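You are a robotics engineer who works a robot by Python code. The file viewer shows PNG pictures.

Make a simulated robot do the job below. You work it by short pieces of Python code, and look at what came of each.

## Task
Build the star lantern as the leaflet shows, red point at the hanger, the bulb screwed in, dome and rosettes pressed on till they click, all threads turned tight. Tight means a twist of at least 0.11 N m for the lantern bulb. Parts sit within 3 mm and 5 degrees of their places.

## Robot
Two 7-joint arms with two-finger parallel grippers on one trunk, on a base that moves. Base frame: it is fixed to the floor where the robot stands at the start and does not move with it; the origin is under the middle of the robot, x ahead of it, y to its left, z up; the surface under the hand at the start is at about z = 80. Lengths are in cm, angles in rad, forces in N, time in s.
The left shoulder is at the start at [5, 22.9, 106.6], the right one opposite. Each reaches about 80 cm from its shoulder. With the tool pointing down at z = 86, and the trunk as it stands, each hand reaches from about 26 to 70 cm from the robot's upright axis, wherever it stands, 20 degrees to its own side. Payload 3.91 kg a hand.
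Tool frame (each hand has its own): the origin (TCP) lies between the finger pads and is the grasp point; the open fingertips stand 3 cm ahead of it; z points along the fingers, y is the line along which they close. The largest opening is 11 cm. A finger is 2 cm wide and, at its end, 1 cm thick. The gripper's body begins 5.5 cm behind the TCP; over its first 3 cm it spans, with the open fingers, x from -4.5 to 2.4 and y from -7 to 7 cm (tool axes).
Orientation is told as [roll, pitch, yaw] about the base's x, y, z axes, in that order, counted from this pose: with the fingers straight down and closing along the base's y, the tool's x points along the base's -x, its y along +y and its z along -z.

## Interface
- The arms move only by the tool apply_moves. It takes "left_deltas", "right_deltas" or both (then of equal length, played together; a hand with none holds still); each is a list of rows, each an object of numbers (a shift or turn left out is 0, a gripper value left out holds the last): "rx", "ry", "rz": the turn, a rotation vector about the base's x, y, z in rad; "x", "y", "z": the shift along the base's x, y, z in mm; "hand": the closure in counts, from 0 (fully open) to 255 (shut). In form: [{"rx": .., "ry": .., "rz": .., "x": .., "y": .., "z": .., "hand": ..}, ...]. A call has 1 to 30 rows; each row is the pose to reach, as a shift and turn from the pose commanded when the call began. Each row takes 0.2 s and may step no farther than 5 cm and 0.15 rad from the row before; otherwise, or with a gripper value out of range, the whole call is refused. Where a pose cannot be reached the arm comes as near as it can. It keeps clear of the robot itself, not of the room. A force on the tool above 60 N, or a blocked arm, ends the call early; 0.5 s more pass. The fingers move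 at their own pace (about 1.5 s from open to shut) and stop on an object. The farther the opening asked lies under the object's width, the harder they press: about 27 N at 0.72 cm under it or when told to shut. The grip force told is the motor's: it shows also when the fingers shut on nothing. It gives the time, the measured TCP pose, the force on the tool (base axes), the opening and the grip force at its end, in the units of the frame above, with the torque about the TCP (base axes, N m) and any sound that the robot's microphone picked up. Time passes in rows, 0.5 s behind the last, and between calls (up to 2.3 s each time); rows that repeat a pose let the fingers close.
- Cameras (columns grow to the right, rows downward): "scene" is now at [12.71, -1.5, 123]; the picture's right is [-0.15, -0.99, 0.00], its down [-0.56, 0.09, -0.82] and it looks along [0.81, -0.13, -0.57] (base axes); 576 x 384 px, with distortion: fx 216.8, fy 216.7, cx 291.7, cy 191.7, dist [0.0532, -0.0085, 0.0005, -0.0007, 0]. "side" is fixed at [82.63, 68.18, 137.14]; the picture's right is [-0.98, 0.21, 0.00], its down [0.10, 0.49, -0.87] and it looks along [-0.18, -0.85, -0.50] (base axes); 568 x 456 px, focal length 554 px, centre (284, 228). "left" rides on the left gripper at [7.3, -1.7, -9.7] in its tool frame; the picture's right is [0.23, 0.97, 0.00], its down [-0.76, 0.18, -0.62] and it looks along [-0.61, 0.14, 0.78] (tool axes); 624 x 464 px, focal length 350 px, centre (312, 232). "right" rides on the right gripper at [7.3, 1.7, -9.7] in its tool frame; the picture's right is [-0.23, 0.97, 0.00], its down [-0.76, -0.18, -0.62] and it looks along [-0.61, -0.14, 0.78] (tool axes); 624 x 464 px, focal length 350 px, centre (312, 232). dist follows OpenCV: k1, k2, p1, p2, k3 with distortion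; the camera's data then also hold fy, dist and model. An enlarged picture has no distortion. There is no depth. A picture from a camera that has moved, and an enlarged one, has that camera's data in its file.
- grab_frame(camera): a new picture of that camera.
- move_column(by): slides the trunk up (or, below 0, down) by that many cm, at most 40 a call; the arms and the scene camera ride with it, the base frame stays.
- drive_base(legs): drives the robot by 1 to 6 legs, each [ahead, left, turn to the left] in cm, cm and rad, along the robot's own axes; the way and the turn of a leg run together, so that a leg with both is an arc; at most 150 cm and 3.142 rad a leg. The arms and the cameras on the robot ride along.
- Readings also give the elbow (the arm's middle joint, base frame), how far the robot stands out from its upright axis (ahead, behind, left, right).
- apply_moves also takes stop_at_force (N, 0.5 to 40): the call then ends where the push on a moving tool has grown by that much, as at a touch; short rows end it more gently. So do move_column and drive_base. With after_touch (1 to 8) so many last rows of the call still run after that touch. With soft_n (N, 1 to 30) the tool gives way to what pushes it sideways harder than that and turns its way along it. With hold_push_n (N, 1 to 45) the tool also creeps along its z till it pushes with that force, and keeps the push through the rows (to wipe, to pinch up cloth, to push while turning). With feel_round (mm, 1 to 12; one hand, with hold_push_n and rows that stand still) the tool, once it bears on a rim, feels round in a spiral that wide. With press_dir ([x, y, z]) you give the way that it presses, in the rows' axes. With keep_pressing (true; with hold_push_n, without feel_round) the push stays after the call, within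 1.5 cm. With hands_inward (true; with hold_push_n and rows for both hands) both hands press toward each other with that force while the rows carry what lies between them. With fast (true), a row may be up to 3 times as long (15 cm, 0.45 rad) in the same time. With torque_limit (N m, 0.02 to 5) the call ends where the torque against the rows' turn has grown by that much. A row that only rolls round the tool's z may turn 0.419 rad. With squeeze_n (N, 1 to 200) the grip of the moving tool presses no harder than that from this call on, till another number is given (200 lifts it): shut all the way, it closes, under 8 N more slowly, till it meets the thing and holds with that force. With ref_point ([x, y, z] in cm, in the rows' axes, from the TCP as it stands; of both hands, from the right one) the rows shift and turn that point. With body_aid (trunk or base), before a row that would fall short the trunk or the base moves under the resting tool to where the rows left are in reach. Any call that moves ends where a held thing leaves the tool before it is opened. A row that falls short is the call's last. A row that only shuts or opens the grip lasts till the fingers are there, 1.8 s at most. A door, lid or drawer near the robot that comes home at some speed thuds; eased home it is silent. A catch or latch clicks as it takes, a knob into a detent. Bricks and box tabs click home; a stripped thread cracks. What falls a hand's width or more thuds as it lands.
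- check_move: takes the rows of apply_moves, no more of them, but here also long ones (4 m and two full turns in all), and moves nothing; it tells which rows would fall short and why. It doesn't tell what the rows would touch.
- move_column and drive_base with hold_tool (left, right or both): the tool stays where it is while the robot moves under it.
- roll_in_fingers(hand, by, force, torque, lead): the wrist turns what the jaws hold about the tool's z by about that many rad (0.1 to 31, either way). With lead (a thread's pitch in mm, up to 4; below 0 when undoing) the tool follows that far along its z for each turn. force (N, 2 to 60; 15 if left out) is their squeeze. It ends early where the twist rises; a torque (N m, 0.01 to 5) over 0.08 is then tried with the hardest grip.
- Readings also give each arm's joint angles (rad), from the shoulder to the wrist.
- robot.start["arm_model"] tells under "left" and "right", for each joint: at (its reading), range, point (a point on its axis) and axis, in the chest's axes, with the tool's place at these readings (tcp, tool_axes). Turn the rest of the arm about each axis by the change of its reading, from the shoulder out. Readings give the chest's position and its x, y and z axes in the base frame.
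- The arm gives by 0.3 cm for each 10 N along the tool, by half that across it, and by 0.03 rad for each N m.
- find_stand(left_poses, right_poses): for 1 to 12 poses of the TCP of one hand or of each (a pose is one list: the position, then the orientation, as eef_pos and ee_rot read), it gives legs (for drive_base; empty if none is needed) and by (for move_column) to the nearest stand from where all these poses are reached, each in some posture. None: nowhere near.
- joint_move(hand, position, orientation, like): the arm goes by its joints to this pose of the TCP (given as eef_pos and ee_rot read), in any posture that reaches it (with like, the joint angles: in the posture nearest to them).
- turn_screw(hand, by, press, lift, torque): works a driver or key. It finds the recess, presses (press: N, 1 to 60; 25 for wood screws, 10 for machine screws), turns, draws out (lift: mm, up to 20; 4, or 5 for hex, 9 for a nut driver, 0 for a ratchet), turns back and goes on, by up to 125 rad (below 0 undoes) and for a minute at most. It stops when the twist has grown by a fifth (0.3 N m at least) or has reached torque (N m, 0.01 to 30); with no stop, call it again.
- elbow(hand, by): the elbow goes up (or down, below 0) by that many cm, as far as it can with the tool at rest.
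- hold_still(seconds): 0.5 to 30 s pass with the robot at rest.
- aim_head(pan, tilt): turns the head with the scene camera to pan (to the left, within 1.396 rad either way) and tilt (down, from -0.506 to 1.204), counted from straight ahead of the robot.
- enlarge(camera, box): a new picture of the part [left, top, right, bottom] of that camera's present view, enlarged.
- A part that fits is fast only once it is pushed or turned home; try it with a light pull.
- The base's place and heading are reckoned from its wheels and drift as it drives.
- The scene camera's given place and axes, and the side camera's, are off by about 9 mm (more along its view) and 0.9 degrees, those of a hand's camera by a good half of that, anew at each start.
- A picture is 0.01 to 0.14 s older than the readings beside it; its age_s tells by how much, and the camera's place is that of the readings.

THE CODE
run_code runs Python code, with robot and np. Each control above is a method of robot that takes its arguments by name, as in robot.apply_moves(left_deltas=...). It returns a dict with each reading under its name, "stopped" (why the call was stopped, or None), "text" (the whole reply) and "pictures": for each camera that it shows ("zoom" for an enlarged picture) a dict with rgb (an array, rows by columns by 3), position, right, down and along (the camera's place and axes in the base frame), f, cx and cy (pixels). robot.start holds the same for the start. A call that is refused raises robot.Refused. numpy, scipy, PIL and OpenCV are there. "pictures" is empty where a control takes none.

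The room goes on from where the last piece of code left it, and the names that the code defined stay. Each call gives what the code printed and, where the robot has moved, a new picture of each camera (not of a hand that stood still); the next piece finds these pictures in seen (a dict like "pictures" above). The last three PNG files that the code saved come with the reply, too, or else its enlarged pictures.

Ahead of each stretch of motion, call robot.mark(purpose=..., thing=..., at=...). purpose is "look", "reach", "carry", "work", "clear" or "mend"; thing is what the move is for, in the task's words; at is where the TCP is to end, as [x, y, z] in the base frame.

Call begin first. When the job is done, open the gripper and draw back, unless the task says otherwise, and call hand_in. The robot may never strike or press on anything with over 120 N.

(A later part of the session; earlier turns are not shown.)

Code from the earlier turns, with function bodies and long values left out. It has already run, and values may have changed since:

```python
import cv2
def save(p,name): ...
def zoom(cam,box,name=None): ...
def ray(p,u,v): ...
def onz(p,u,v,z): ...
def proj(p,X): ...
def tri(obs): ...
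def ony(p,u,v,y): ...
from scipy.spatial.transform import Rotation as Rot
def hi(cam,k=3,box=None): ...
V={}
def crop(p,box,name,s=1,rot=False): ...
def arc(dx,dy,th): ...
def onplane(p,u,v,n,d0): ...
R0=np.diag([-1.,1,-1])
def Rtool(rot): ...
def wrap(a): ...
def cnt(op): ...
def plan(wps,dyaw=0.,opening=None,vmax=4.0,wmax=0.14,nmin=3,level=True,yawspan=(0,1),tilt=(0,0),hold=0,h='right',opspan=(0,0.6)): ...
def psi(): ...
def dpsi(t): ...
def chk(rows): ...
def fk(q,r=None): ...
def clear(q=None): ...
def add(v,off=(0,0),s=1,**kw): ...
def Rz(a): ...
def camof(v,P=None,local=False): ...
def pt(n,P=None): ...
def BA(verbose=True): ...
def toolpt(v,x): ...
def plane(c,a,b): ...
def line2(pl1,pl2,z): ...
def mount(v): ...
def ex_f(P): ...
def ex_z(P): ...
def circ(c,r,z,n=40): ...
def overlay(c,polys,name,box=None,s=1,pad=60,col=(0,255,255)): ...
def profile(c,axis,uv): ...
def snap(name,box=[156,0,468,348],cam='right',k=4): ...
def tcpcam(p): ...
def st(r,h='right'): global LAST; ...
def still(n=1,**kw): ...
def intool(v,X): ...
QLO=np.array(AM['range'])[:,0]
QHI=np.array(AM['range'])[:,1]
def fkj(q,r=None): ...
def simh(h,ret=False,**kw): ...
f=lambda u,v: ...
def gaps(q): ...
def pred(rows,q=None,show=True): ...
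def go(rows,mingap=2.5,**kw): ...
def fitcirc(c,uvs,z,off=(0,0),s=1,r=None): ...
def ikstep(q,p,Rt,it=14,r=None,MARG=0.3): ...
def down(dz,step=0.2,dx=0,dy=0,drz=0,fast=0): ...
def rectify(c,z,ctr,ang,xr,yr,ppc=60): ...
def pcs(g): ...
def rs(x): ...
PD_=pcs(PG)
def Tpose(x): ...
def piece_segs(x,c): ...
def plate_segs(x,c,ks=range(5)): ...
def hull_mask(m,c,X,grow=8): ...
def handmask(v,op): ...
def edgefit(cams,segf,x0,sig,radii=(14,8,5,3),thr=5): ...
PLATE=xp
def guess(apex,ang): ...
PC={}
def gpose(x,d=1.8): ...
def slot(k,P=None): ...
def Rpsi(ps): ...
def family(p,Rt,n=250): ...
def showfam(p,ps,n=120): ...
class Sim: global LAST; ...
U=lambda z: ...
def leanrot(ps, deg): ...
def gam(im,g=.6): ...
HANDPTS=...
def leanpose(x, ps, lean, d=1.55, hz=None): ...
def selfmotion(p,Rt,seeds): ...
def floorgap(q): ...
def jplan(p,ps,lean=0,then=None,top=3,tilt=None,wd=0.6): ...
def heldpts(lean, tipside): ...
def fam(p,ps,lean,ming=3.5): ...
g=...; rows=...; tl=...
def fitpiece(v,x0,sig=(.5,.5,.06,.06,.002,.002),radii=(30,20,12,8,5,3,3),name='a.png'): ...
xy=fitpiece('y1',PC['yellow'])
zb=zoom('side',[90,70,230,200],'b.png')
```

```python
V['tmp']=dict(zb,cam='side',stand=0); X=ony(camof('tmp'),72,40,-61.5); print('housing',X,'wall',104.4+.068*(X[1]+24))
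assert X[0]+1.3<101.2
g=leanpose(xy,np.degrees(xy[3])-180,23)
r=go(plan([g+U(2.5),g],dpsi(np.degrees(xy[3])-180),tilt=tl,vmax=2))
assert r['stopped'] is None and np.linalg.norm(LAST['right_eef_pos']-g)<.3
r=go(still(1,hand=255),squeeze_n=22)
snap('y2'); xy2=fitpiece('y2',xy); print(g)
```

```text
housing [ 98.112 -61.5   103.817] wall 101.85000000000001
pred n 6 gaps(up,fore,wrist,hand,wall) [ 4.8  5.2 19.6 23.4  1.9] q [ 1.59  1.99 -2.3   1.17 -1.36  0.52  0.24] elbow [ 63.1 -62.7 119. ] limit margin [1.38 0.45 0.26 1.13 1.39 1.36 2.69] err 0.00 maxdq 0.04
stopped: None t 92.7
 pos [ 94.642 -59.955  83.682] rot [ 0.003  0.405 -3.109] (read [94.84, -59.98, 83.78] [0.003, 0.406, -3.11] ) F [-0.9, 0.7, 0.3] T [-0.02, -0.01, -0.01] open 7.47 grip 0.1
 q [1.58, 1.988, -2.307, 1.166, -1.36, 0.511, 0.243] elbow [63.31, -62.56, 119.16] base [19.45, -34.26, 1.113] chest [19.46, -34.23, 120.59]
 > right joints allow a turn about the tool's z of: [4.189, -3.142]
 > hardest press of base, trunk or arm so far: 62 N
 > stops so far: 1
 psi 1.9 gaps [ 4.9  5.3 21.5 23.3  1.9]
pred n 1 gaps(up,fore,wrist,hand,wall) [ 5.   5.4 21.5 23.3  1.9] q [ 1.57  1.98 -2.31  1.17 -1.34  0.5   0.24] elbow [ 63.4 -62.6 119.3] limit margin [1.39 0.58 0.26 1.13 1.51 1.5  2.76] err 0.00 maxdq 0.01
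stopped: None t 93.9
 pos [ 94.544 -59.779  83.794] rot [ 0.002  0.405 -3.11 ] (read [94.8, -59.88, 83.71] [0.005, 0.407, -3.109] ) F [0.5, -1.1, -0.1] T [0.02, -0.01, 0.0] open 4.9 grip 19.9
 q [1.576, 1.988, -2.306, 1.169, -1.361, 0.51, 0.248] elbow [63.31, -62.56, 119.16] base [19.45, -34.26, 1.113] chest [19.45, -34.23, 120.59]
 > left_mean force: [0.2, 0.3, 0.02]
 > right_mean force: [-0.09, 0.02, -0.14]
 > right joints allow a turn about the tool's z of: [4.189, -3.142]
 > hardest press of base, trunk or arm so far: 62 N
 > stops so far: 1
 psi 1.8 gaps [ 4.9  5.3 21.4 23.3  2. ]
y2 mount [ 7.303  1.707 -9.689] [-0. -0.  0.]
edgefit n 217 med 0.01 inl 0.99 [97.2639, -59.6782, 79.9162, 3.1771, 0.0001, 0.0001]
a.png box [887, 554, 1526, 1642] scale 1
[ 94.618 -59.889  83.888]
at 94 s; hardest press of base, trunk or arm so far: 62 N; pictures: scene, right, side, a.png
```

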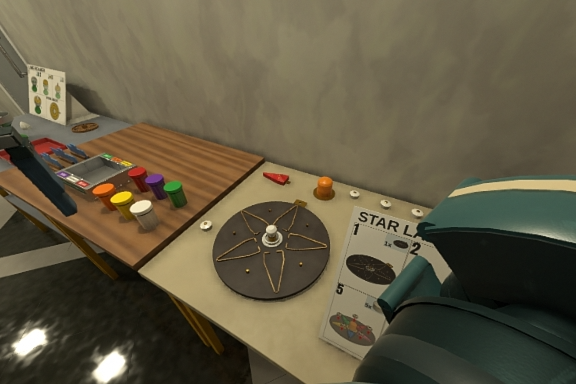

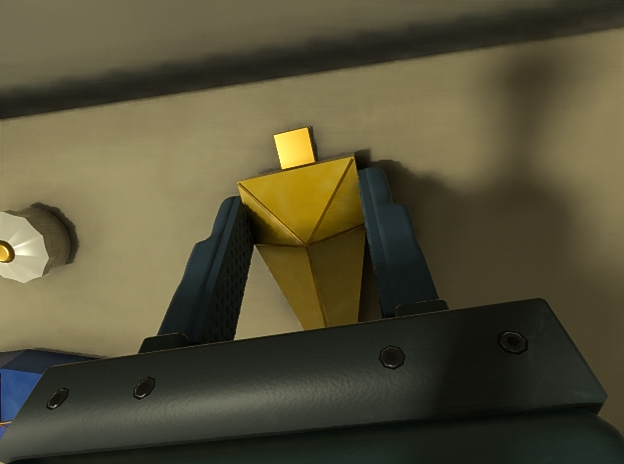

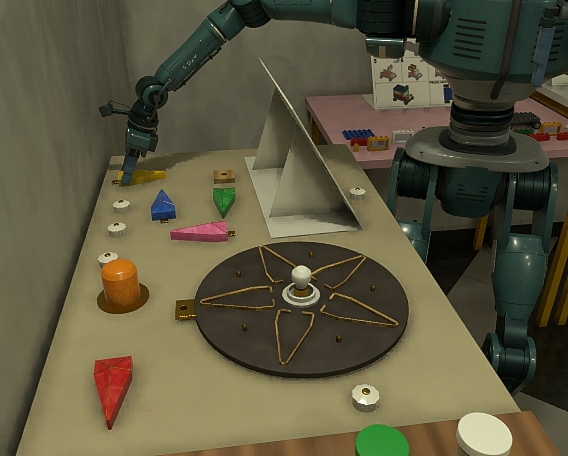

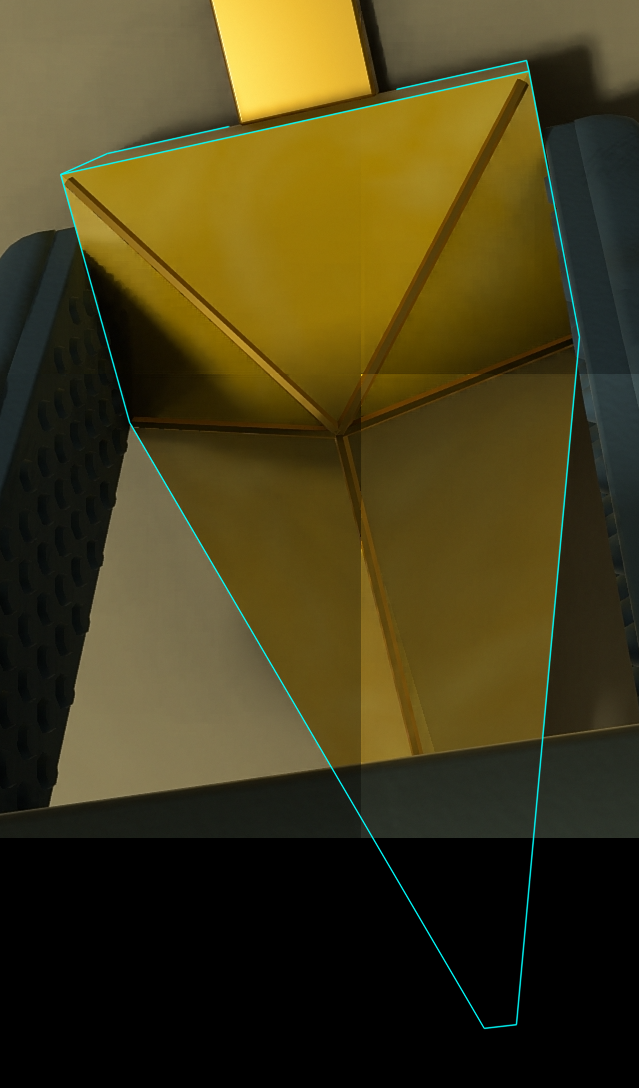

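```python
def inhand(x):
    Rt=Rtool(LAST['right_ee_rot']); Rm,t=Tpose(x); return Rt.T@Rm,Rt.T@(t-LAST['right_eef_pos'])
def heldnow(H):
    Rt=Rtool(LAST['right_ee_rot']); Rm=Rt@H[0]; t=LAST['right_eef_pos']+Rt@H[1]; a=np.arctan2(Rm[1,0],Rm[0,0]); rv=cv2.Rodrigues(Rz(-a)@Rm)[0].ravel()
    return np.r_[t,a,rv[:2]]
def toolfor(H,x):
    Rm,t=Tpose(x); Rt=Rm@H[0].T; return t-Rt@H[1],Rot.from_matrix(Rt@R0).as_euler('xyz')
H=inhand(xy2)
t,e=toolfor(H,slot(2)); print(t,e)
robot.mark(purpose="carry",thing="yellow point",at=t.round(1).tolist())
r=robot.move_column(by=6.8); st(r)
snap('y3'); x3=fitpiece('y3',heldnow(H),sig=(.2,.2,.1,.02,.005,.03),radii=(14,8,5,3,3)); print(heldnow(H))
rows=plan([[86,-35,96],[72,-10,97],t+U(8)],wrap(e[2]-LAST['right_ee_rot'][2]),tilt=e[:2]); pred(rows)
```

```text
[59.697 -0.071 85.194] [0.002 0.405 2.436]
stopped: the arm was blocked (the scanner: something stands in the trunk's way); the commanded pose is now the measured one t 96.1
 pos [ 94.627 -59.832  86.721] rot [ 0.002  0.406 -3.11 ] (read [94.86, -59.95, 86.68] [0.005, 0.407, -3.109] ) F [-0.3, 0.0, 0.0] T [-0.01, 0.02, 0.0] open 4.9 grip 20.0
 q [1.597, 1.995, -2.309, 1.169, -1.382, 0.52, 0.251] elbow [63.09, -62.77, 122.03] base [19.45, -34.26, 1.113] chest [19.41, -34.17, 123.43]
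 > hardest press of base, trunk or arm so far: 62 N
 > stops so far: 2
 > stopped: the arm was blocked (the scanner: something stands in the trunk's way); the commanded pose is now the measured one
y3 mount [ 7.303  1.707 -9.69 ] [-0. -0.  0.]
edgefit n 208 med 0.15 inl 0.89 [97.2142, -59.7318, 82.5201, -3.1065, -0.0006, -0.0627]
a.png box [897, 565, 1525, 1665] scale 1
[ 97.352 -59.73   82.846  -3.106  -0.      0.001]
pred n 22 gaps(up,fore,wrist,hand,wall) [4.1 6.5 8.7 8.2 2.1] q [ 1.36  0.53 -1.67  1.48 -1.87  1.73  2.79] elbow [ 66.7 -21.7 117.4] limit margin [1.39 0.56 0.27 0.57 0.77 0.27 0.21] err 0.00 maxdq 0.13
at 96 s; hardest press of base, trunk or arm so far: 62 N; pictures: scene, right, left, side, a.png
```

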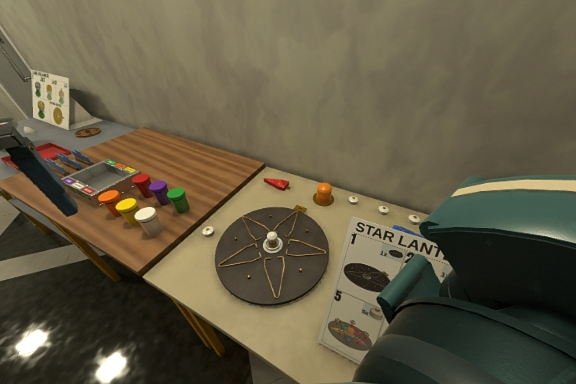

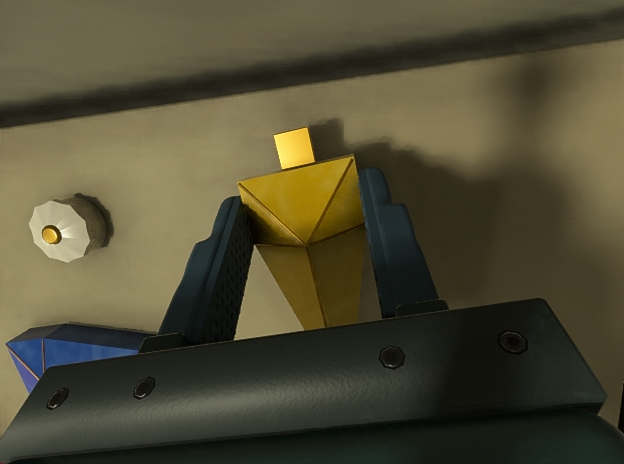

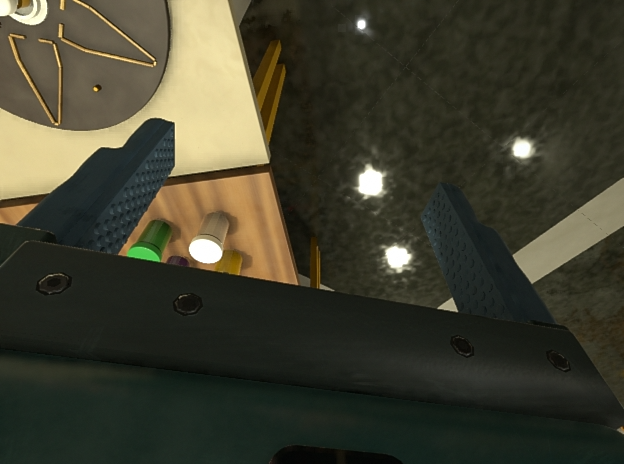

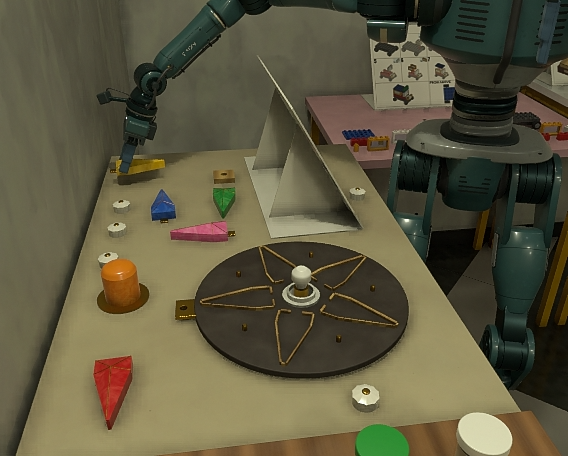

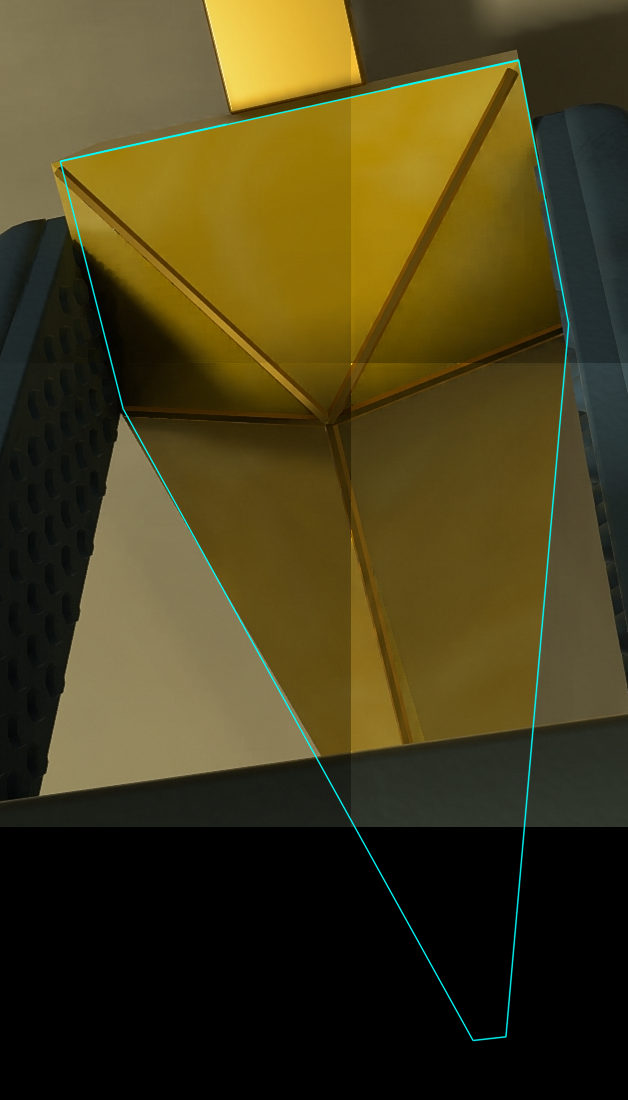

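```python
p=LAST['right_eef_pos']
rows=plan([p+[-1.5,1.5,5],[86,-35,96],[72,-10,97.5],t+U(9)],wrap(e[2]-LAST['right_ee_rot'][2]),tilt=e[:2],yawspan=(.08,1))
with Sim() as S_:
    S_.go(rows); S_.elbow(13); S_.go(plan([t+U(1.5)],tilt=e[:2])); S_.go(down(1.6)); 
r=go(rows)
```

```text
pred n 25 gaps(up,fore,wrist,hand,wall) [5.  7.5 8.8 8.2 2.1] q [ 1.39  0.54 -1.69  1.49 -1.84  1.73  2.8 ] elbow [ 66.9 -21.7 118.4] limit margin [1.39 0.46 0.28 0.57 0.78 0.27 0.2 ] err 0.00 maxdq 0.10
elbow -> [ 1.89  0.26 -2.51  1.49 -1.24  1.19  2.78] [ 61.3 -16.6 131.5]
 pred n 4 gaps(up,fore,wrist,hand,wall) [ 9.3 12.2 24.3 20.2 41.9] q [ 1.58  0.34 -2.27  1.36 -1.53  1.28  2.83] elbow [ 63.4 -17.1 122.5] limit margin [1.2  0.74 0.27 1.03 1.33 0.66 0.17] err 0.00 maxdq 0.04
 pred n 8 gaps(up,fore,wrist,hand,wall) [ 8.5 11.4 24.3 20.3 42. ] q [ 1.54  0.33 -2.27  1.32 -1.55  1.27  2.83] elbow [ 63.1 -16.9 121.3] limit margin [1.39 0.73 0.3  1.16 1.31 0.73 0.17] err 0.00 maxdq 0.00
pred n 25 gaps(up,fore,wrist,hand,wall) [5.  7.5 8.8 8.2 2.1] q [ 1.39  0.54 -1.69  1.49 -1.84  1.73  2.8 ] elbow [ 66.9 -21.7 118.4] limit margin [1.39 0.46 0.28 0.57 0.78 0.27 0.2 ] err 0.00 maxdq 0.10
stopped: None t 101.6
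 pos [59.767 -0.14  94.187] rot [0.    0.398 2.436] (read [59.82, -0.29, 94.21] [0.0, 0.397, 2.435] ) F [-0.7, 1.0, 0.4] T [-0.01, 0.0, 0.0] open 4.9 grip 20.0
 q [1.304, 0.55, -1.557, 1.497, -1.93, 1.803, 2.773] elbow [66.85, -22.57, 116.32] base [19.45, -34.26, 1.113] chest [19.44, -34.19, 123.5]
 > right joints allow a turn about the tool's z of: [0.349, -5.76]
 > hardest press of base, trunk or arm so far: 62 N
 > stops so far: 2
 psi -40.4 gaps [ 3.2  5.5 24.4 20.  41.7]
at 102 s; hardest press of base, trunk or arm so far: 62 N; pictures: scene, right, side
```

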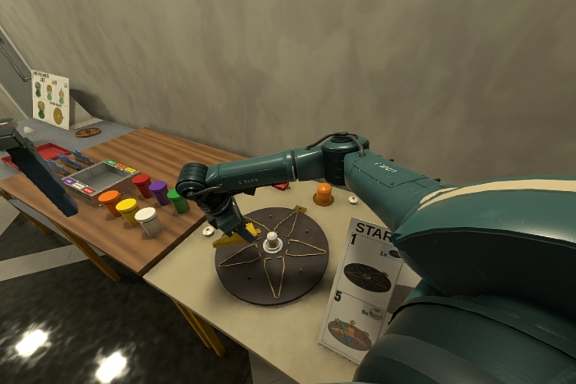

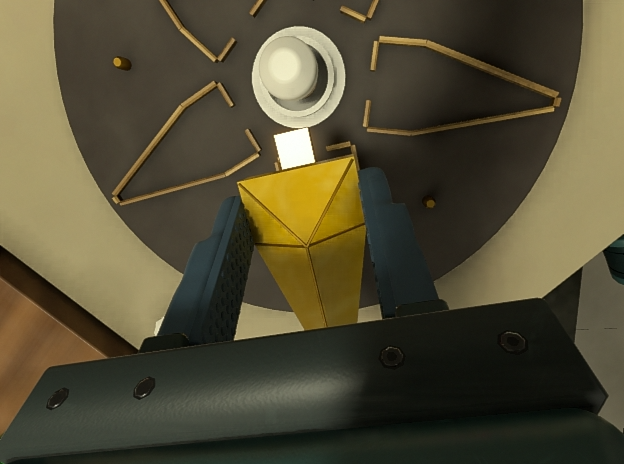

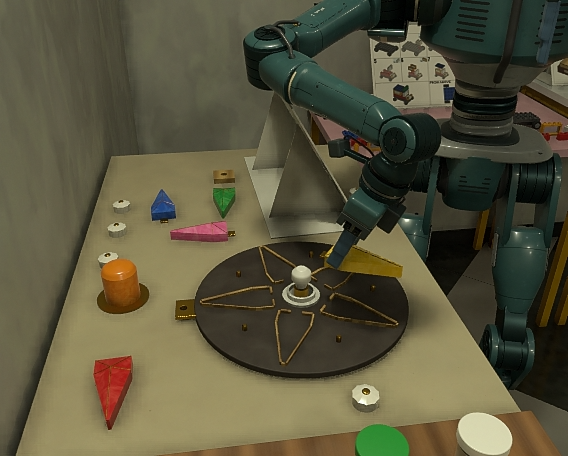

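```python
r=robot.elbow(hand='right',by=12); st(r); print(gaps(LAST['right_joint angles']))
def to(t,e,via=(),**kw): return plan(list(via)+[t],wrap(e[2]-LAST['right_ee_rot'][2]),tilt=e[:2],**kw)
r=go(to(t+U(1.6),e,vmax=2.5))
def piecemask(m,c,x):
    Rm,t=Tpose(x); hull_mask(m,c,[Rm@v+t for v in PD_.values()]+[Rm@np.array([-1.6,s*.75,0])+t for s in (1,-1)],grow=6)
PLACED={}
def bulbmask(m,c): hull_mask(m,c,np.vstack([circ(PLATE,1.6,86),circ(PLATE,.8,87),circ(PLATE,1.3,82)]))
def measure(v,k,H):
    snap(v,[0,0,624,348]); c=camof(v,local=True); xh=heldnow(H)
    m=handmask(v,LAST['right_opening']); bulbmask(m,c)
    xh2=edgefit([(c,m)],piece_segs,xh,(.2,.2,.01,.02,.001,.001),radii=(6,4,3,3))
    for x in list(PLACED.values())+[xh]: piecemask(m,c,x)
    xp=edgefit([(c,m)],plate_segs,PLATE,[.3,.3,.1,.02,.003,.003],radii=(16,10,6,4,3,3))
    s=slot(k,xp); d=s[:4]-xh2[:4]; d[3]=wrap(d[3]); print('slip in hand',(xh2-xh)[:4],'\nHAND CAM: slot - piece',d)
    overlay(c,plate_segs(xp,c)+piece_segs(xh2,c),'a.png',box=[0,0,2496,1400],s=.5)
    # cross-check from the two cameras that do not ride on the hand
    cams=[]
    for cam,box in (('side',[142,228,426,456]),('scene',[144,192,432,384])):
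        snap(v+cam,box,cam=cam); cc=camof(v+cam); m=handmask(v+cam,0); m2=m.copy(); bulbmask(m,cc)
        for x in list(PLACED.values())+[xh]: piecemask(m,cc,x)
        xq=edgefit([(cc,m)],plate_segs,xp,[.3,.3,.01,.02,.001,.001],radii=(6,4,3,2))
        cc['position']=cc['position']-(xq[:3]-xp[:3]); cams.append((cc,m2))
    xs=edgefit(cams,piece_segs,xh2,(.3,.3,.3,.03,.02,.03),radii=(4,3,2,2)); print('fixed cams: piece minus hand cam',xs-xh2)
    overlay(cams[0][0],piece_segs(xh2,cams[0][0]),'b.png',s=2.5)
    return d,xh2,xp
d,xh,xp=measure('y4',2,H)
```

```text
stopped: None t 103.0
 pos [59.824 -0.27  94.332] rot [0.   0.4  2.44] (read [59.8, -0.27, 94.23] [0.0, 0.399, 2.435] ) F [0.5, -0.1, -0.5] T [0.02, -0.02, 0.0] open 4.9 grip 20.2
 q [1.792, 0.379, -2.313, 1.497, -1.412, 1.325, 2.822] elbow [63.73, -18.22, 128.51] base [19.45, -34.26, 1.113] chest [19.4, -34.19, 123.48]
 > hardest press of base, trunk or arm so far: 62 N
 > stops so far: 2
[13.281 16.47  24.401 20.018 41.792]
pred n 6 gaps(up,fore,wrist,hand,wall) [ 9.3 12.2 24.3 20.  41.8] q [ 1.58  0.34 -2.27  1.35 -1.53  1.28  2.83] elbow [ 63.3 -17.1 122.5] limit margin [1.2  0.74 0.29 1.02 1.33 0.66 0.17] err 0.00 maxdq 0.03
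stopped: None t 104.6
 pos [59.61  0.   86.63] rot [0.008 0.403 2.436] (read [59.82, 0.05, 86.61] [0.008, 0.402, 2.437] ) F [-0.1, -0.3, 0.4] T [-0.01, -0.04, 0.03] open 4.9 grip 19.4
 q [1.525, 0.379, -2.168, 1.347, -1.607, 1.347, 2.826] elbow [63.95, -17.7, 121.1] base [19.45, -34.26, 1.113] chest [19.55, -34.18, 123.45]
 > right joints allow a turn about the tool's z of: [0.175, -5.76]
 > hardest press of base, trunk or arm so far: 62 N
 > stops so far: 2
 psi -40.4 gaps [ 7.9 10.7 24.4 20.4 41.8]
y4 mount [ 7.303  1.706 -9.69 ] [ 0.  0. -0.]
edgefit n 216 med 0.02 inl 1.00 [61.6617, -1.7588, 82.7478, 2.4389, 0.005, -0.0018]
edgefit n 582 med 0.01 inl 1.00 [65.7116, -5.0765, 81.8389, -0.0756, -0.0017, 0.0014]
slip in hand [-0.009  0.008  0.     0.   ] 
HAND CAM: slot - piece [ 0.238 -0.082 -1.509 -0.001]
a.png box [0, 0, 2496, 1400] scale 0.5
edgefit n 282 med 0.03 inl 0.92 [65.5389, -5.1842, 81.839, -0.0739, -0.0015, 0.0015]
edgefit n 192 med 0.06 inl 1.00 [65.7398, -4.9032, 81.839, -0.0762, -0.0017, 0.0014]
edgefit n 197 med 0.02 inl 0.99 [61.6506, -1.76, 82.6808, 2.4396, 0.0069, -0.005]
fixed cams: piece minus hand cam [-0.011 -0.001 -0.067  0.001  0.002 -0.003]
b.png box [1235, 1062, 1657, 1337] scale 2.5
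at 105 s; hardest press of base, trunk or arm so far: 62 N; pictures: scene, right, side, a.png, b.png
```

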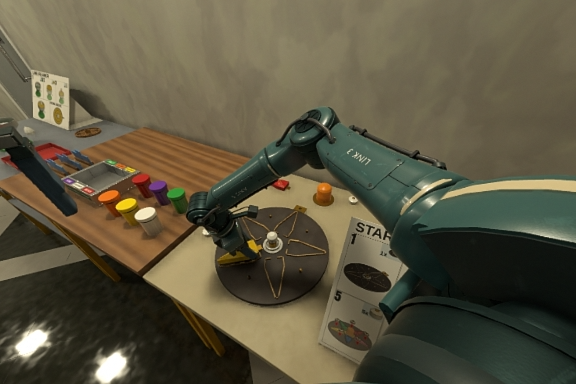

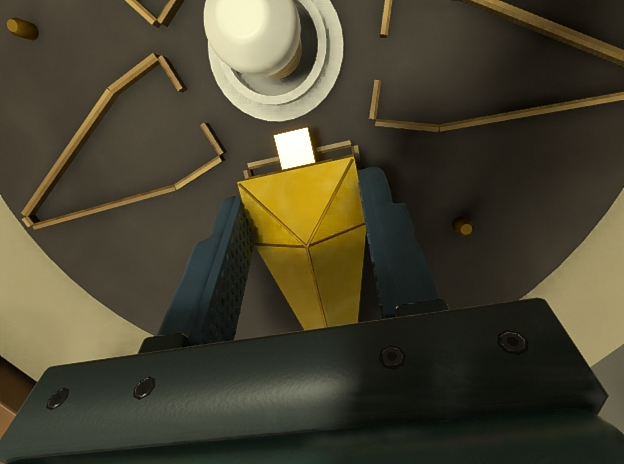

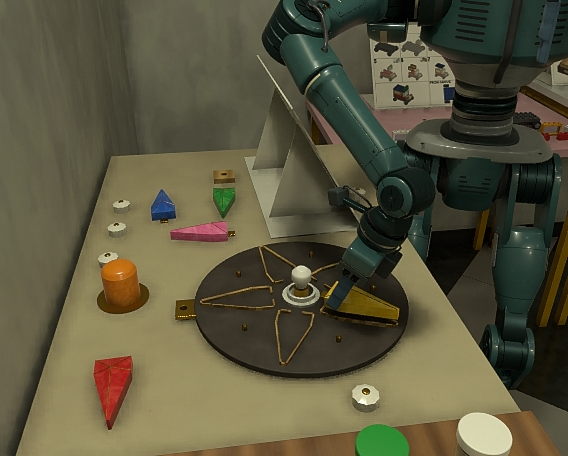

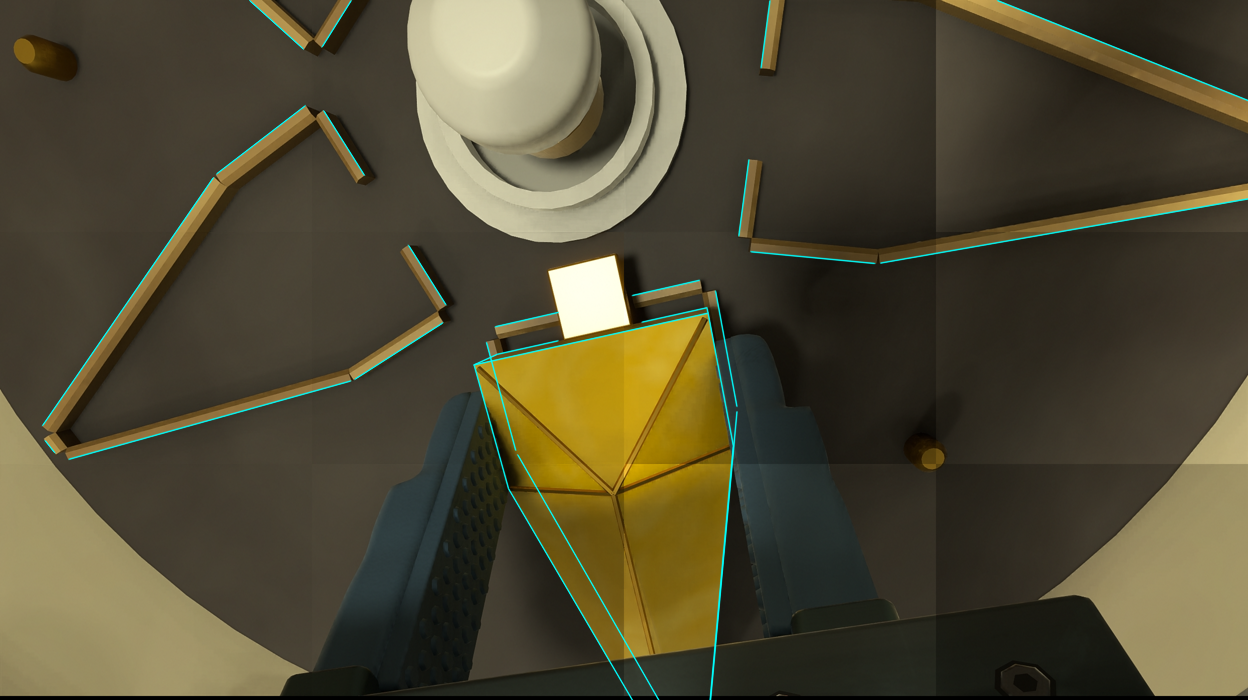

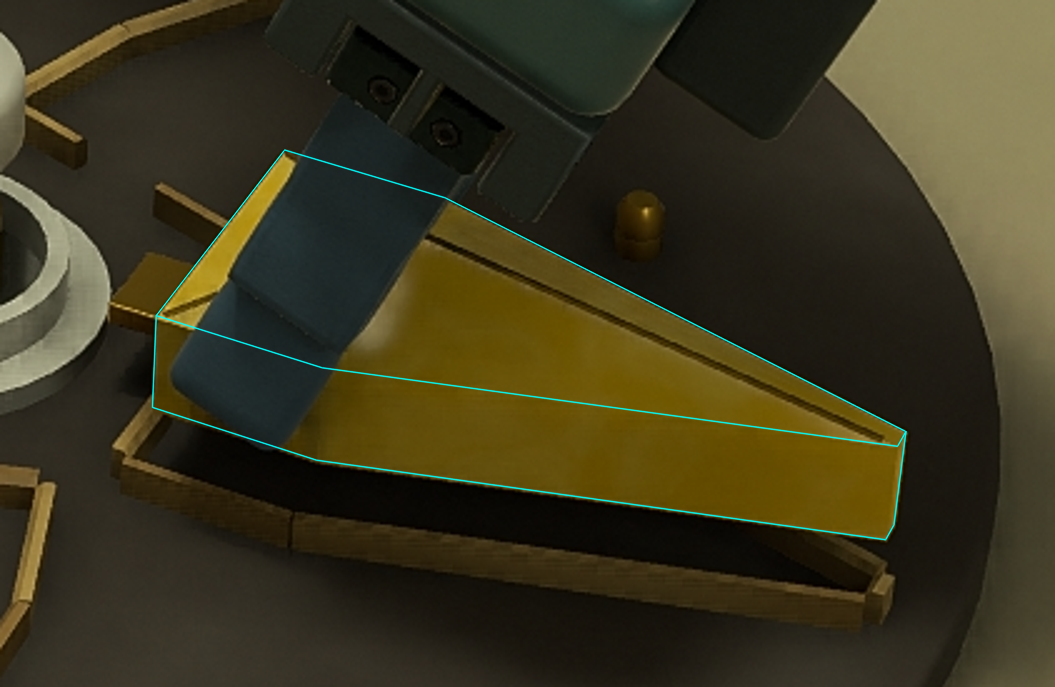

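```python
z0=LAST['right_eef_pos'][2]; print('seat at',z0+d[2])
r=go(down(-d[2]+0.25,0.15,dx=d[0],dy=d[1],drz=d[3],fast=0.5),stop_at_force=3.5)
d,xh,xp=measure('y5',2,H)
```

```text
seat at 85.12126955296289
pred n 10 gaps(up,fore,wrist,hand,wall) [-0.2  2.1 24.2 20.4 41.5] q [ 1.17  0.47 -1.63  1.31 -2.02  1.63  2.74] elbow [ 64.8 -21.6 112.2] limit margin [1.45 0.78 0.4  1.17 0.84 0.38 0.18] err 0.00 maxdq 0.04
Traceback (most recent call last):
  File "code55", line 3, in <module>
    r=go(down(-d[2]+0.25,0.15,dx=d[0],dy=d[1],drz=d[3],fast=0.5),stop_at_force=3.5)
  File "code32", line 37, in go
    assert g[:4].min()>mingap,'too near the leaflet'
           ^^^^^^^^^^^^^^^^^^
AssertionError: too near the leaflet
at 105 s; hardest press of base, trunk or arm so far: 62 N; pictures: none, as the robot has not moved
```

```python
KN=0.25
def ikstep(q,p,Rt,it=14,r=None,MARG=0.4):
    q=np.array(q,float)
    for i in range(it):
        pc,Rc,J,_=fkj(q,r); e=np.r_[(p-pc)/100,cv2.Rodrigues(Rt@Rc.T)[0].ravel()]
        Ji=J.T@np.linalg.inv(J@J.T+1e-5*np.eye(6)); dq=Ji@e
        if i==0 and np.abs(e).max()>1e-4:
            dq+=KN*(np.eye(7)-Ji@J)@(np.clip(q,QLO+MARG,QHI-MARG)-q)
        q=np.clip(q+dq*min(1,.2/max(np.abs(dq).max(),1e-9)),QLO,QHI)
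        if np.abs(dq).max()<1e-5: break
    return q
for KN in (.25,.5,1.):
  print('KN',KN)
  with Sim() as S_:
    S_.setq(np.array([1.597, 1.995, -2.309, 1.169, -1.382, 0.52, 0.251])); print(pred(rows,show=False)[1],[1.304, 0.55, -1.557, 1.497, -1.93, 1.803, 2.773])
    S_.setq(np.array([1.792, 0.379, -2.313, 1.497, -1.412, 1.325, 2.822])); print(pred(plan([LAST['right_eef_pos']+[-.15,.2,-7.6]],vmax=2.5,level=False),show=False)[1],[1.525, 0.379, -2.168, 1.347, -1.607, 1.347, 2.826])
    S_.setq(np.array([2.075, 0.867, -2.548, 1.77, -1.33, 0.969, 0.225])); print(pred(plan([LAST['right_eef_pos']+[-2.4,3.05,-4.04]],vmax=2.2,level=False),show=False)[1],[1.773, 0.843, -2.26, 1.679, -1.485, 1.026, 0.321])
    S_.setq(np.array([1.773, 0.843, -2.26, 1.679, -1.485, 1.026, 0.321])); print(pred(down(1.7,.15,fast=.6),show=False)[1],[1.684, 0.867, -2.168, 1.669, -1.546, 1.056, 0.33])
  pred(down(-d[2]+0.25,0.2,dx=d[0],dy=d[1],drz=d[3],fast=0.5))
KN=.3
```

```text
KN 0.25
[ 1.365  0.54  -1.647  1.489 -1.87   1.759  2.791] [1.304, 0.55, -1.557, 1.497, -1.93, 1.803, 2.773]
[ 1.563  0.358 -2.239  1.357 -1.561  1.294  2.834] [1.525, 0.379, -2.168, 1.347, -1.607, 1.347, 2.826]
[ 1.803  0.824 -2.301  1.681 -1.463  1.011  0.324] [1.773, 0.843, -2.26, 1.679, -1.485, 1.026, 0.321]
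[ 1.675  0.857 -2.176  1.655 -1.547  1.042  0.327] [1.684, 0.867, -2.168, 1.669, -1.546, 1.056, 0.33]
pred n 8 gaps(up,fore,wrist,hand,wall) [ 7.   9.7 24.2 20.4 41.5] q [ 1.48  0.37 -2.16  1.31 -1.63  1.33  2.82] elbow [ 63.9 -17.8 119.7] limit margin [1.45 0.77 0.4  1.17 1.23 0.66 0.18] err 0.00 maxdq 0.01
KN 0.5
[ 1.411  0.536 -1.714  1.489 -1.826  1.72   2.803] [1.304, 0.55, -1.557, 1.497, -1.93, 1.803, 2.773]
[ 1.538  0.375 -2.192  1.357 -1.598  1.325  2.834] [1.525, 0.379, -2.168, 1.347, -1.607, 1.347, 2.826]
[ 1.742  0.857 -2.207  1.68  -1.512  1.065  0.329] [1.773, 0.843, -2.26, 1.679, -1.485, 1.026, 0.321]
[ 1.67   0.859 -2.167  1.655 -1.551  1.047  0.327] [1.684, 0.867, -2.168, 1.669, -1.546, 1.056, 0.33]
pred n 8 gaps(up,fore,wrist,hand,wall) [ 6.8  9.5 24.2 20.4 41.5] q [ 1.47  0.37 -2.15  1.31 -1.64  1.34  2.82] elbow [ 64.  -17.9 119.5] limit margin [1.45 0.78 0.4  1.17 1.22 0.66 0.18] err 0.00 maxdq 0.01
KN 1.0
[ 1.462  0.528 -1.791  1.489 -1.775  1.674  2.813] [1.304, 0.55, -1.557, 1.497, -1.93, 1.803, 2.773]
[ 1.524  0.385 -2.166  1.357 -1.618  1.341  2.833] [1.525, 0.379, -2.168, 1.347, -1.607, 1.347, 2.826]
[ 1.715  0.87  -2.167  1.68  -1.532  1.087  0.33 ] [1.773, 0.843, -2.26, 1.679, -1.485, 1.026, 0.321]
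[ 1.669  0.86  -2.166  1.655 -1.551  1.047  0.327] [1.684, 0.867, -2.168, 1.669, -1.546, 1.056, 0.33]
pred n 8 gaps(up,fore,wrist,hand,wall) [ 6.4  9.  24.2 20.4 41.5] q [ 1.46  0.39 -2.12  1.31 -1.67  1.36  2.81] elbow [ 64.2 -18.2 119.1] limit margin [1.45 0.78 0.4  1.17 1.2  0.65 0.18] err 0.00 maxdq 0.01
at 105 s; hardest press of base, trunk or arm so far: 62 N; pictures: none, as the robot has not moved
```

```python
KN=.35
r=go(down(-d[2]+0.25,0.18,dx=d[0],dy=d[1],drz=d[3],fast=0.5),stop_at_force=3.5)
d,xh,xp=measure('y5',2,H)
```

```text
pred n 8 gaps(up,fore,wrist,hand,wall) [ 6.9  9.6 24.2 20.4 41.5] q [ 1.48  0.37 -2.16  1.31 -1.63  1.33  2.82] elbow [ 63.9 -17.8 119.6] limit margin [1.45 0.77 0.4  1.17 1.23 0.66 0.18] err 0.00 maxdq 0.01
stopped: stopped in row 8 (right hand): the force on the tool changed by as much as was asked; the commanded pose now lies on the row's line, as far along as the tool got t 107.0
 pos [59.762  0.002 85.279] rot [0.007 0.404 2.437] (read [59.9, -0.13, 85.17] [0.008, 0.402, 2.437] ) F [-1.0, -1.1, 0.9] T [0.02, -0.06, 0.04] open 4.9 grip 19.9
 q [1.494, 0.37, -2.173, 1.316, -1.62, 1.325, 2.82] elbow [63.73, -17.8, 120.22] base [19.45, -34.26, 1.113] chest [19.55, -34.18, 123.44]
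 > right joints allow a turn about the tool's z of: [0.175, -5.76]
 > hardest press of base, trunk or arm so far: 62 N
 > stops so far: 2
 > stopped in row 8 (right hand): the force on the tool changed by as much as was asked; the commanded pose now lies on the row's line, as far along as the tool got
 psi -40.4 gaps [ 7.2 10.  24.2 20.4 41.6]
y5 mount [ 7.303  1.707 -9.691] [ 0.  0. -0.]
edgefit n 215 med 0.02 inl 0.99 [61.8178, -1.7556, 81.3982, 2.4393, 0.0041, -0.001]
edgefit n 596 med 0.01 inl 1.00 [65.6863, -5.0013, 81.9532, -0.0755, -0.0013, 0.0009]
slip in hand [-0.01   0.009 -0.     0.   ] 
HAND CAM: slot - piece [ 0.056 -0.01  -0.045 -0.002]
a.png box [0, 0, 2496, 1400] scale 0.5
edgefit n 250 med 0.00 inl 1.00 [65.5732, -5.0245, 81.9531, -0.0748, -0.0012, 0.0009]
edgefit n 167 med 0.01 inl 1.00 [65.6769, -4.9408, 81.9532, -0.076, -0.0013, 0.0009]
edgefit n 165 med 0.02 inl 0.99 [61.827, -1.7686, 81.3564, 2.4385, 0.0041, -0.0034]
fixed cams: piece minus hand cam [ 0.009 -0.013 -0.042 -0.001 -0.    -0.002]
b.png box [1230, 1090, 1649, 1367] scale 2.5
at 107 s; hardest press of base, trunk or arm so far: 62 N; pictures: scene, right, side, a.png, b.png
```

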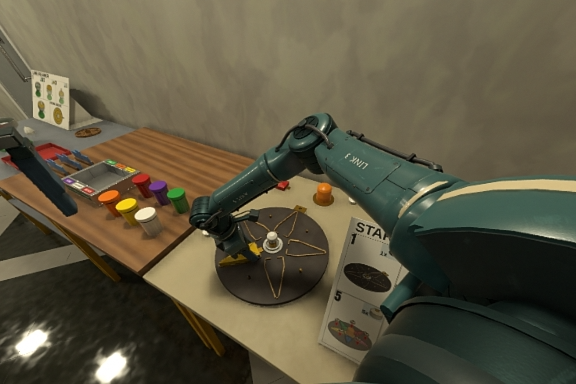

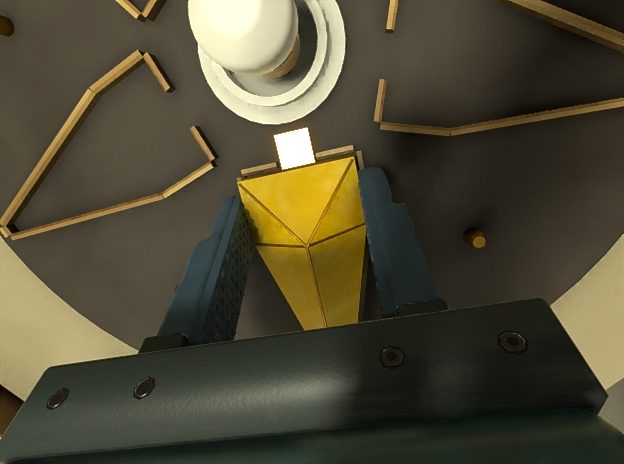

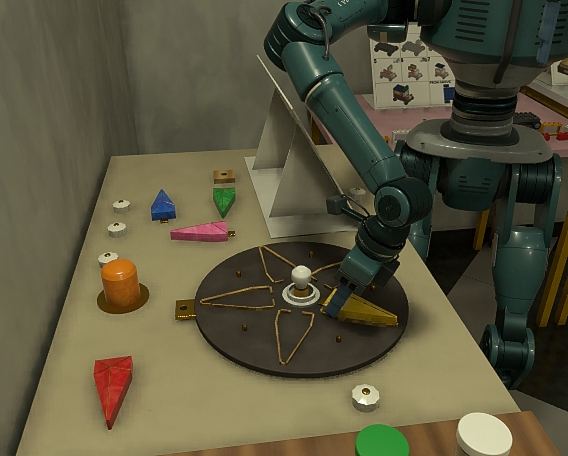

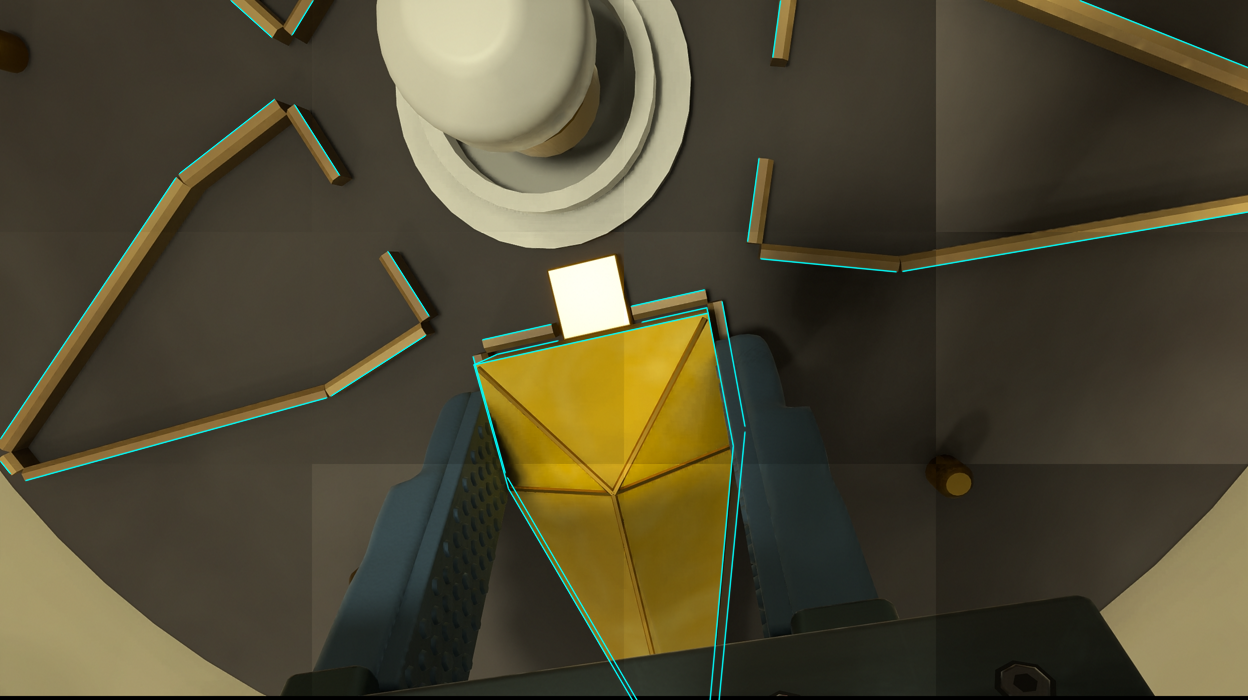

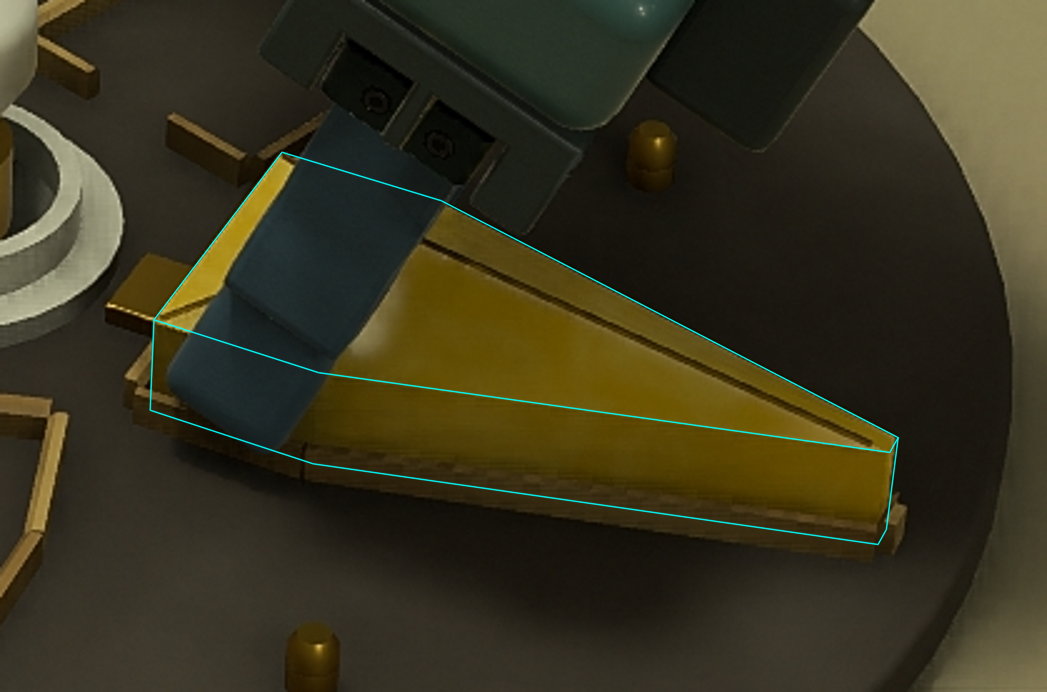

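```python
PLATE=np.array([65.67,-5.02,81.92,-0.075,0,0]); PLACED['yellow']=slot(2)
def pred(rows,q=None,show=True):
    q=np.array(LAST['right_joint angles'] if q is None else q,float); p0,Rr,_,_=fkj(q); G=[];Q=[q];pv=np.zeros(6);err=0
    for row in rows:
        v=np.array([row.get(k,0) for k in ('x','y','z','rx','ry','rz')],float)
        Ra,Rb=Rot.from_rotvec(pv[3:]),Rot.from_rotvec(v[3:])
        for s in (.5,1):
            pp=p0+(pv[:3]*(1-s)+v[:3]*s)/10; RR=(Rot.from_rotvec((Rb*Ra.inv()).as_rotvec()*s)*Ra).as_matrix()@Rr
            q=ikstep(q,pp,RR); G.append(gaps(q)); Q.append(q); err=max(err,np.linalg.norm(fkj(q)[0]-pp))
        pv=v
    Q=np.array(Q);G=np.array(G); m=np.minimum(Q-QLO,QHI-Q).min(0)
    if show: print('pred n',len(rows),'gaps',G.min(0).round(1),'end',G[-1,:2].round(1),'q',q.round(2),'ez %.0f'%fkj(q)[3][3][2],'margin q%d %.2f'%(m.argmin()+1,m.min()),'err %.2f'%err,'dq %.2f'%np.abs(np.diff(Q,axis=0)).max())
    return G.min(0),q
with Sim() as S_:
    p=LAST['right_eef_pos']
    g=gpose(PC['blue']); S_.go(plan([p+U(7),[70,-8,97],[82,-22,96],g+U(6)],dpsi(90),yawspan=(.1,1)),'to blue'); S_.go(plan([g]),'down')
    t=gpose(slot(3)); S_.go(plan([g+U(5),[80,-20,95],[66,-9,96],t+U(8)],dpsi(32)),'to slot'); S_.elbow(8); S_.go(plan([t],vmax=1))
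    g=gpose(PC['green']); S_.go(plan([t+U(7),[70,-13,97],[76,-28,97],g+U(6.5)],dpsi(82)),'to green'); S_.go(plan([g]),'down')
    t=gpose(slot(1)); S_.go(plan([g+U(5),[76,-38,95],[76,-22,97],t+U(9)],dpsi(68)),'to slot'); S_.elbow(10); S_.go(plan([t],vmax=1))
    g=gpose(PC['pink']); S_.go(plan([t+U(7),[76,-12,95],g+U(6)],dpsi(176)),'to pink'); S_.go(plan([g]),'down')
    t=gpose(slot(4)); S_.go(plan([g+U(5),t+U(6)],dpsi(104)),'to slot'); S_.go(plan([t],vmax=1))
```

```text
to blue pred n 22 gaps [ 6.8  8.8 11.1 10.5  8.7] end [6.9 8.8] q [ 1.8   1.84 -2.2   1.49 -1.6   1.16 -0.78] ez 121 margin q7 0.18 err 0.00 dq 0.13
down pred n 3 gaps [ 7.   8.9 20.2 16.2  8.7] end [ 7.8 10.1] q [ 1.68  1.69 -2.38  1.39 -1.44  0.88 -0.8 ] ez 122 margin q3 0.18 err 0.00 dq 0.08
to slot pred n 20 gaps [ 7.9  6.9 12.2 10.5  8.9] end [8.8 6.9] q [ 1.59  0.97 -1.97  1.95 -1.71  1.21  1.56] ez 123 margin q3 0.18 err 0.00 dq 0.08
elbow -> [ 1.98  0.77 -2.51  1.95 -1.5   0.88  1.57] [ 70.5 -29.3 131.2]
 pred n 12 gaps [ 7.8  4.4 12.3 10.5 35.3] end [7.8 4.4] q [ 1.54  0.85 -2.18  1.82 -1.77  0.97  1.6 ] ez 122 margin q3 0.06 err 0.00 dq 0.04
to green pred n 21 gaps [ 4.2  2.3  6.5  6.5 20.4] end [6.5 2.3] q [ 1.72  2.31 -2.11  2.06 -1.87  1.24 -0.49] ez 120 margin q2 0.26 err 0.00 dq 0.09
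down pred n 3 gaps [ 5.   0.4  6.5  7.3 22.2] end [5.  0.4] q [ 1.75  2.2  -2.36  1.93 -1.94  1.02 -0.44] ez 119 margin q3 0.21 err 0.00 dq 0.08
to slot pred n 20 gaps [ 5.3  0.6  6.5  6.5 20.1] end [ 8.6 11.1] q [ 1.57  0.75 -1.91  1.38 -1.5   1.24  0.54] ez 123 margin q3 0.21 err 0.00 dq 0.06
elbow -> [ 1.91  0.55 -2.54  1.38 -1.02  0.91  0.42] [ 67.4 -23.  130.8]
 pred n 13 gaps [ 7.1  9.  22.9 23.3 30.4] end [7.1 9. ] q [ 1.52  0.62 -2.17  1.22 -1.37  0.97  0.48] ez 121 margin q3 0.02 err 0.00 dq 0.05
to pink pred n 17 gaps [ 7.3  8.3  9.1  7.1 22.2] end [7.9 8.3] q [ 1.72  1.72 -2.19  1.9  -1.76  1.13 -1.72] ez 122 margin q3 0.36 err 0.00 dq 0.09
down pred n 3 gaps [ 7.9  7.8  9.2  7.7 22.5] end [8.2 7.8] q [ 1.56  1.57 -2.27  1.79 -1.76  0.88 -1.67] ez 122 margin q3 0.28 err 0.00 dq 0.08
to slot pred n 13 gaps [ 8.2  5.6  5.9  6.1 21.9] end [8.7 6.4] q [ 1.6   1.12 -2.04  1.85 -1.69  1.14  0.05] ez 123 margin q3 0.30 err 0.00 dq 0.11
 pred n 9 gaps [ 7.3  4.5 10.2 10.7 30.5] end [7.3 4.5] q [ 1.47  1.04 -2.08  1.74 -1.75  1.    0.07] ez 121 margin q3 0.49 err 0.00 dq 0.01
at 107 s; hardest press of base, trunk or arm so far: 62 N; pictures: none, as the robot has not moved
```

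```python
def st(r,h='right'):
    global LAST
    LAST=dict(r)
    p=r['pictures'].get('right') or robot.grab_frame(camera='right')['pictures']['right']
    pc,rc=tcpcam(p); LAST['right_eef_pos']=pc; LAST['right_ee_rot']=rc
    print('stopped:',r['stopped'],'t',r.get('clock'))
    print(' pos',pc,'rot',rc,'F',r[h+'_contact_force'],'T',r[h+'_ft_torque'],'open',r[h+'_opening'],'grip',r[h+'_finger_force'])
    print(' q',r[h+'_joint angles'],'elbow',r[h+'_elbow'],'base',r['robot x, y, heading'],'chest z',r['chest position'][2])
    known=('clock','left_','right_','trunk','robot x','stands','chest','head pan','right joints allow','hardest press of base, trunk or arm so far: 62','stopped','stops so far')
    for l in r['text'].split('\n'):
        if not l.startswith(known) or 'right_mean' in l: print(' >',l)
p=LAST['right_eef_pos']
robot.mark(purpose="clear",thing="yellow point",at=(p+U(7)).round(1).tolist())
r=go(still(1,hand=cnt(7.0)))
assert r['right_opening']>6.3
g=gpose(PC['blue']); robot.mark(purpose="reach",thing="blue point",at=g.round(1).tolist())
r=go(plan([p+U(7),[70,-8,97],[82,-22,96],g+U(5)],dpsi(90.5),yawspan=(.1,1)))
snap('b1'); xy=fitpiece('b1',PC['blue']); print(PC['blue'])
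zb=zoom("side",[170,230,420,390],'b.png')
```

```text
pred n 1 gaps [ 7.2 10.  24.2 20.4 41.6] end [ 7.2 10. ] q [ 1.49  0.37 -2.17  1.32 -1.62  1.32  2.82] ez 120 margin q7 0.18 err 0.00 dq 0.00
stopped: None t 107.7
 pos [59.759 -0.008 85.269] rot [0.007 0.404 2.437] F [0.3, 0.2, 0.2] T [0.01, 0.02, -0.02] open 7.0 grip 0.0
 q [1.494, 0.37, -2.173, 1.316, -1.62, 1.325, 2.82] elbow [63.73, -17.8, 120.22] base [19.45, -34.26, 1.113] chest z 123.45
 > right_mean force: [0.26, -0.04, 0.27]
 psi -40.4 gaps [ 7.3 10.  24.3 20.4 41.6]
pred n 23 gaps [ 7.1  9.2 11.1 10.6  8.6] end [7.2 9.2] q [ 1.77  1.82 -2.22  1.48 -1.58  1.11 -0.79] ez 121 margin q7 0.18 err 0.00 dq 0.12
stopped: None t 112.8
 pos [ 87.124 -40.61   88.699] rot [-0.001 -0.001 -1.566] F [0.4, -0.2, -0.4] T [-0.02, 0.0, 0.02] open 7.0 grip 0.2
 q [1.77, 1.819, -2.225, 1.477, -1.578, 1.108, -0.785] elbow [67.04, -58.31, 120.89] base [19.45, -34.26, 1.113] chest z 123.44
 psi 90.2 gaps [ 7.2  9.2 20.2 17.3  8.7]
b1 mount [ 7.303  1.706 -9.69 ] [0. 0. 0.]
edgefit n 292 med 0.02 inl 1.00 [87.1568, -38.8946, 79.9176, -1.5607, 0.0, 0.0]
a.png box [947, 361, 1491, 1185] scale 1
[ 87.143 -38.863  79.96   -1.562  -0.      0.   ]
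at 113 s; hardest press of base, trunk or arm so far: 62 N; pictures: scene, right, side, a.png, b.png
```

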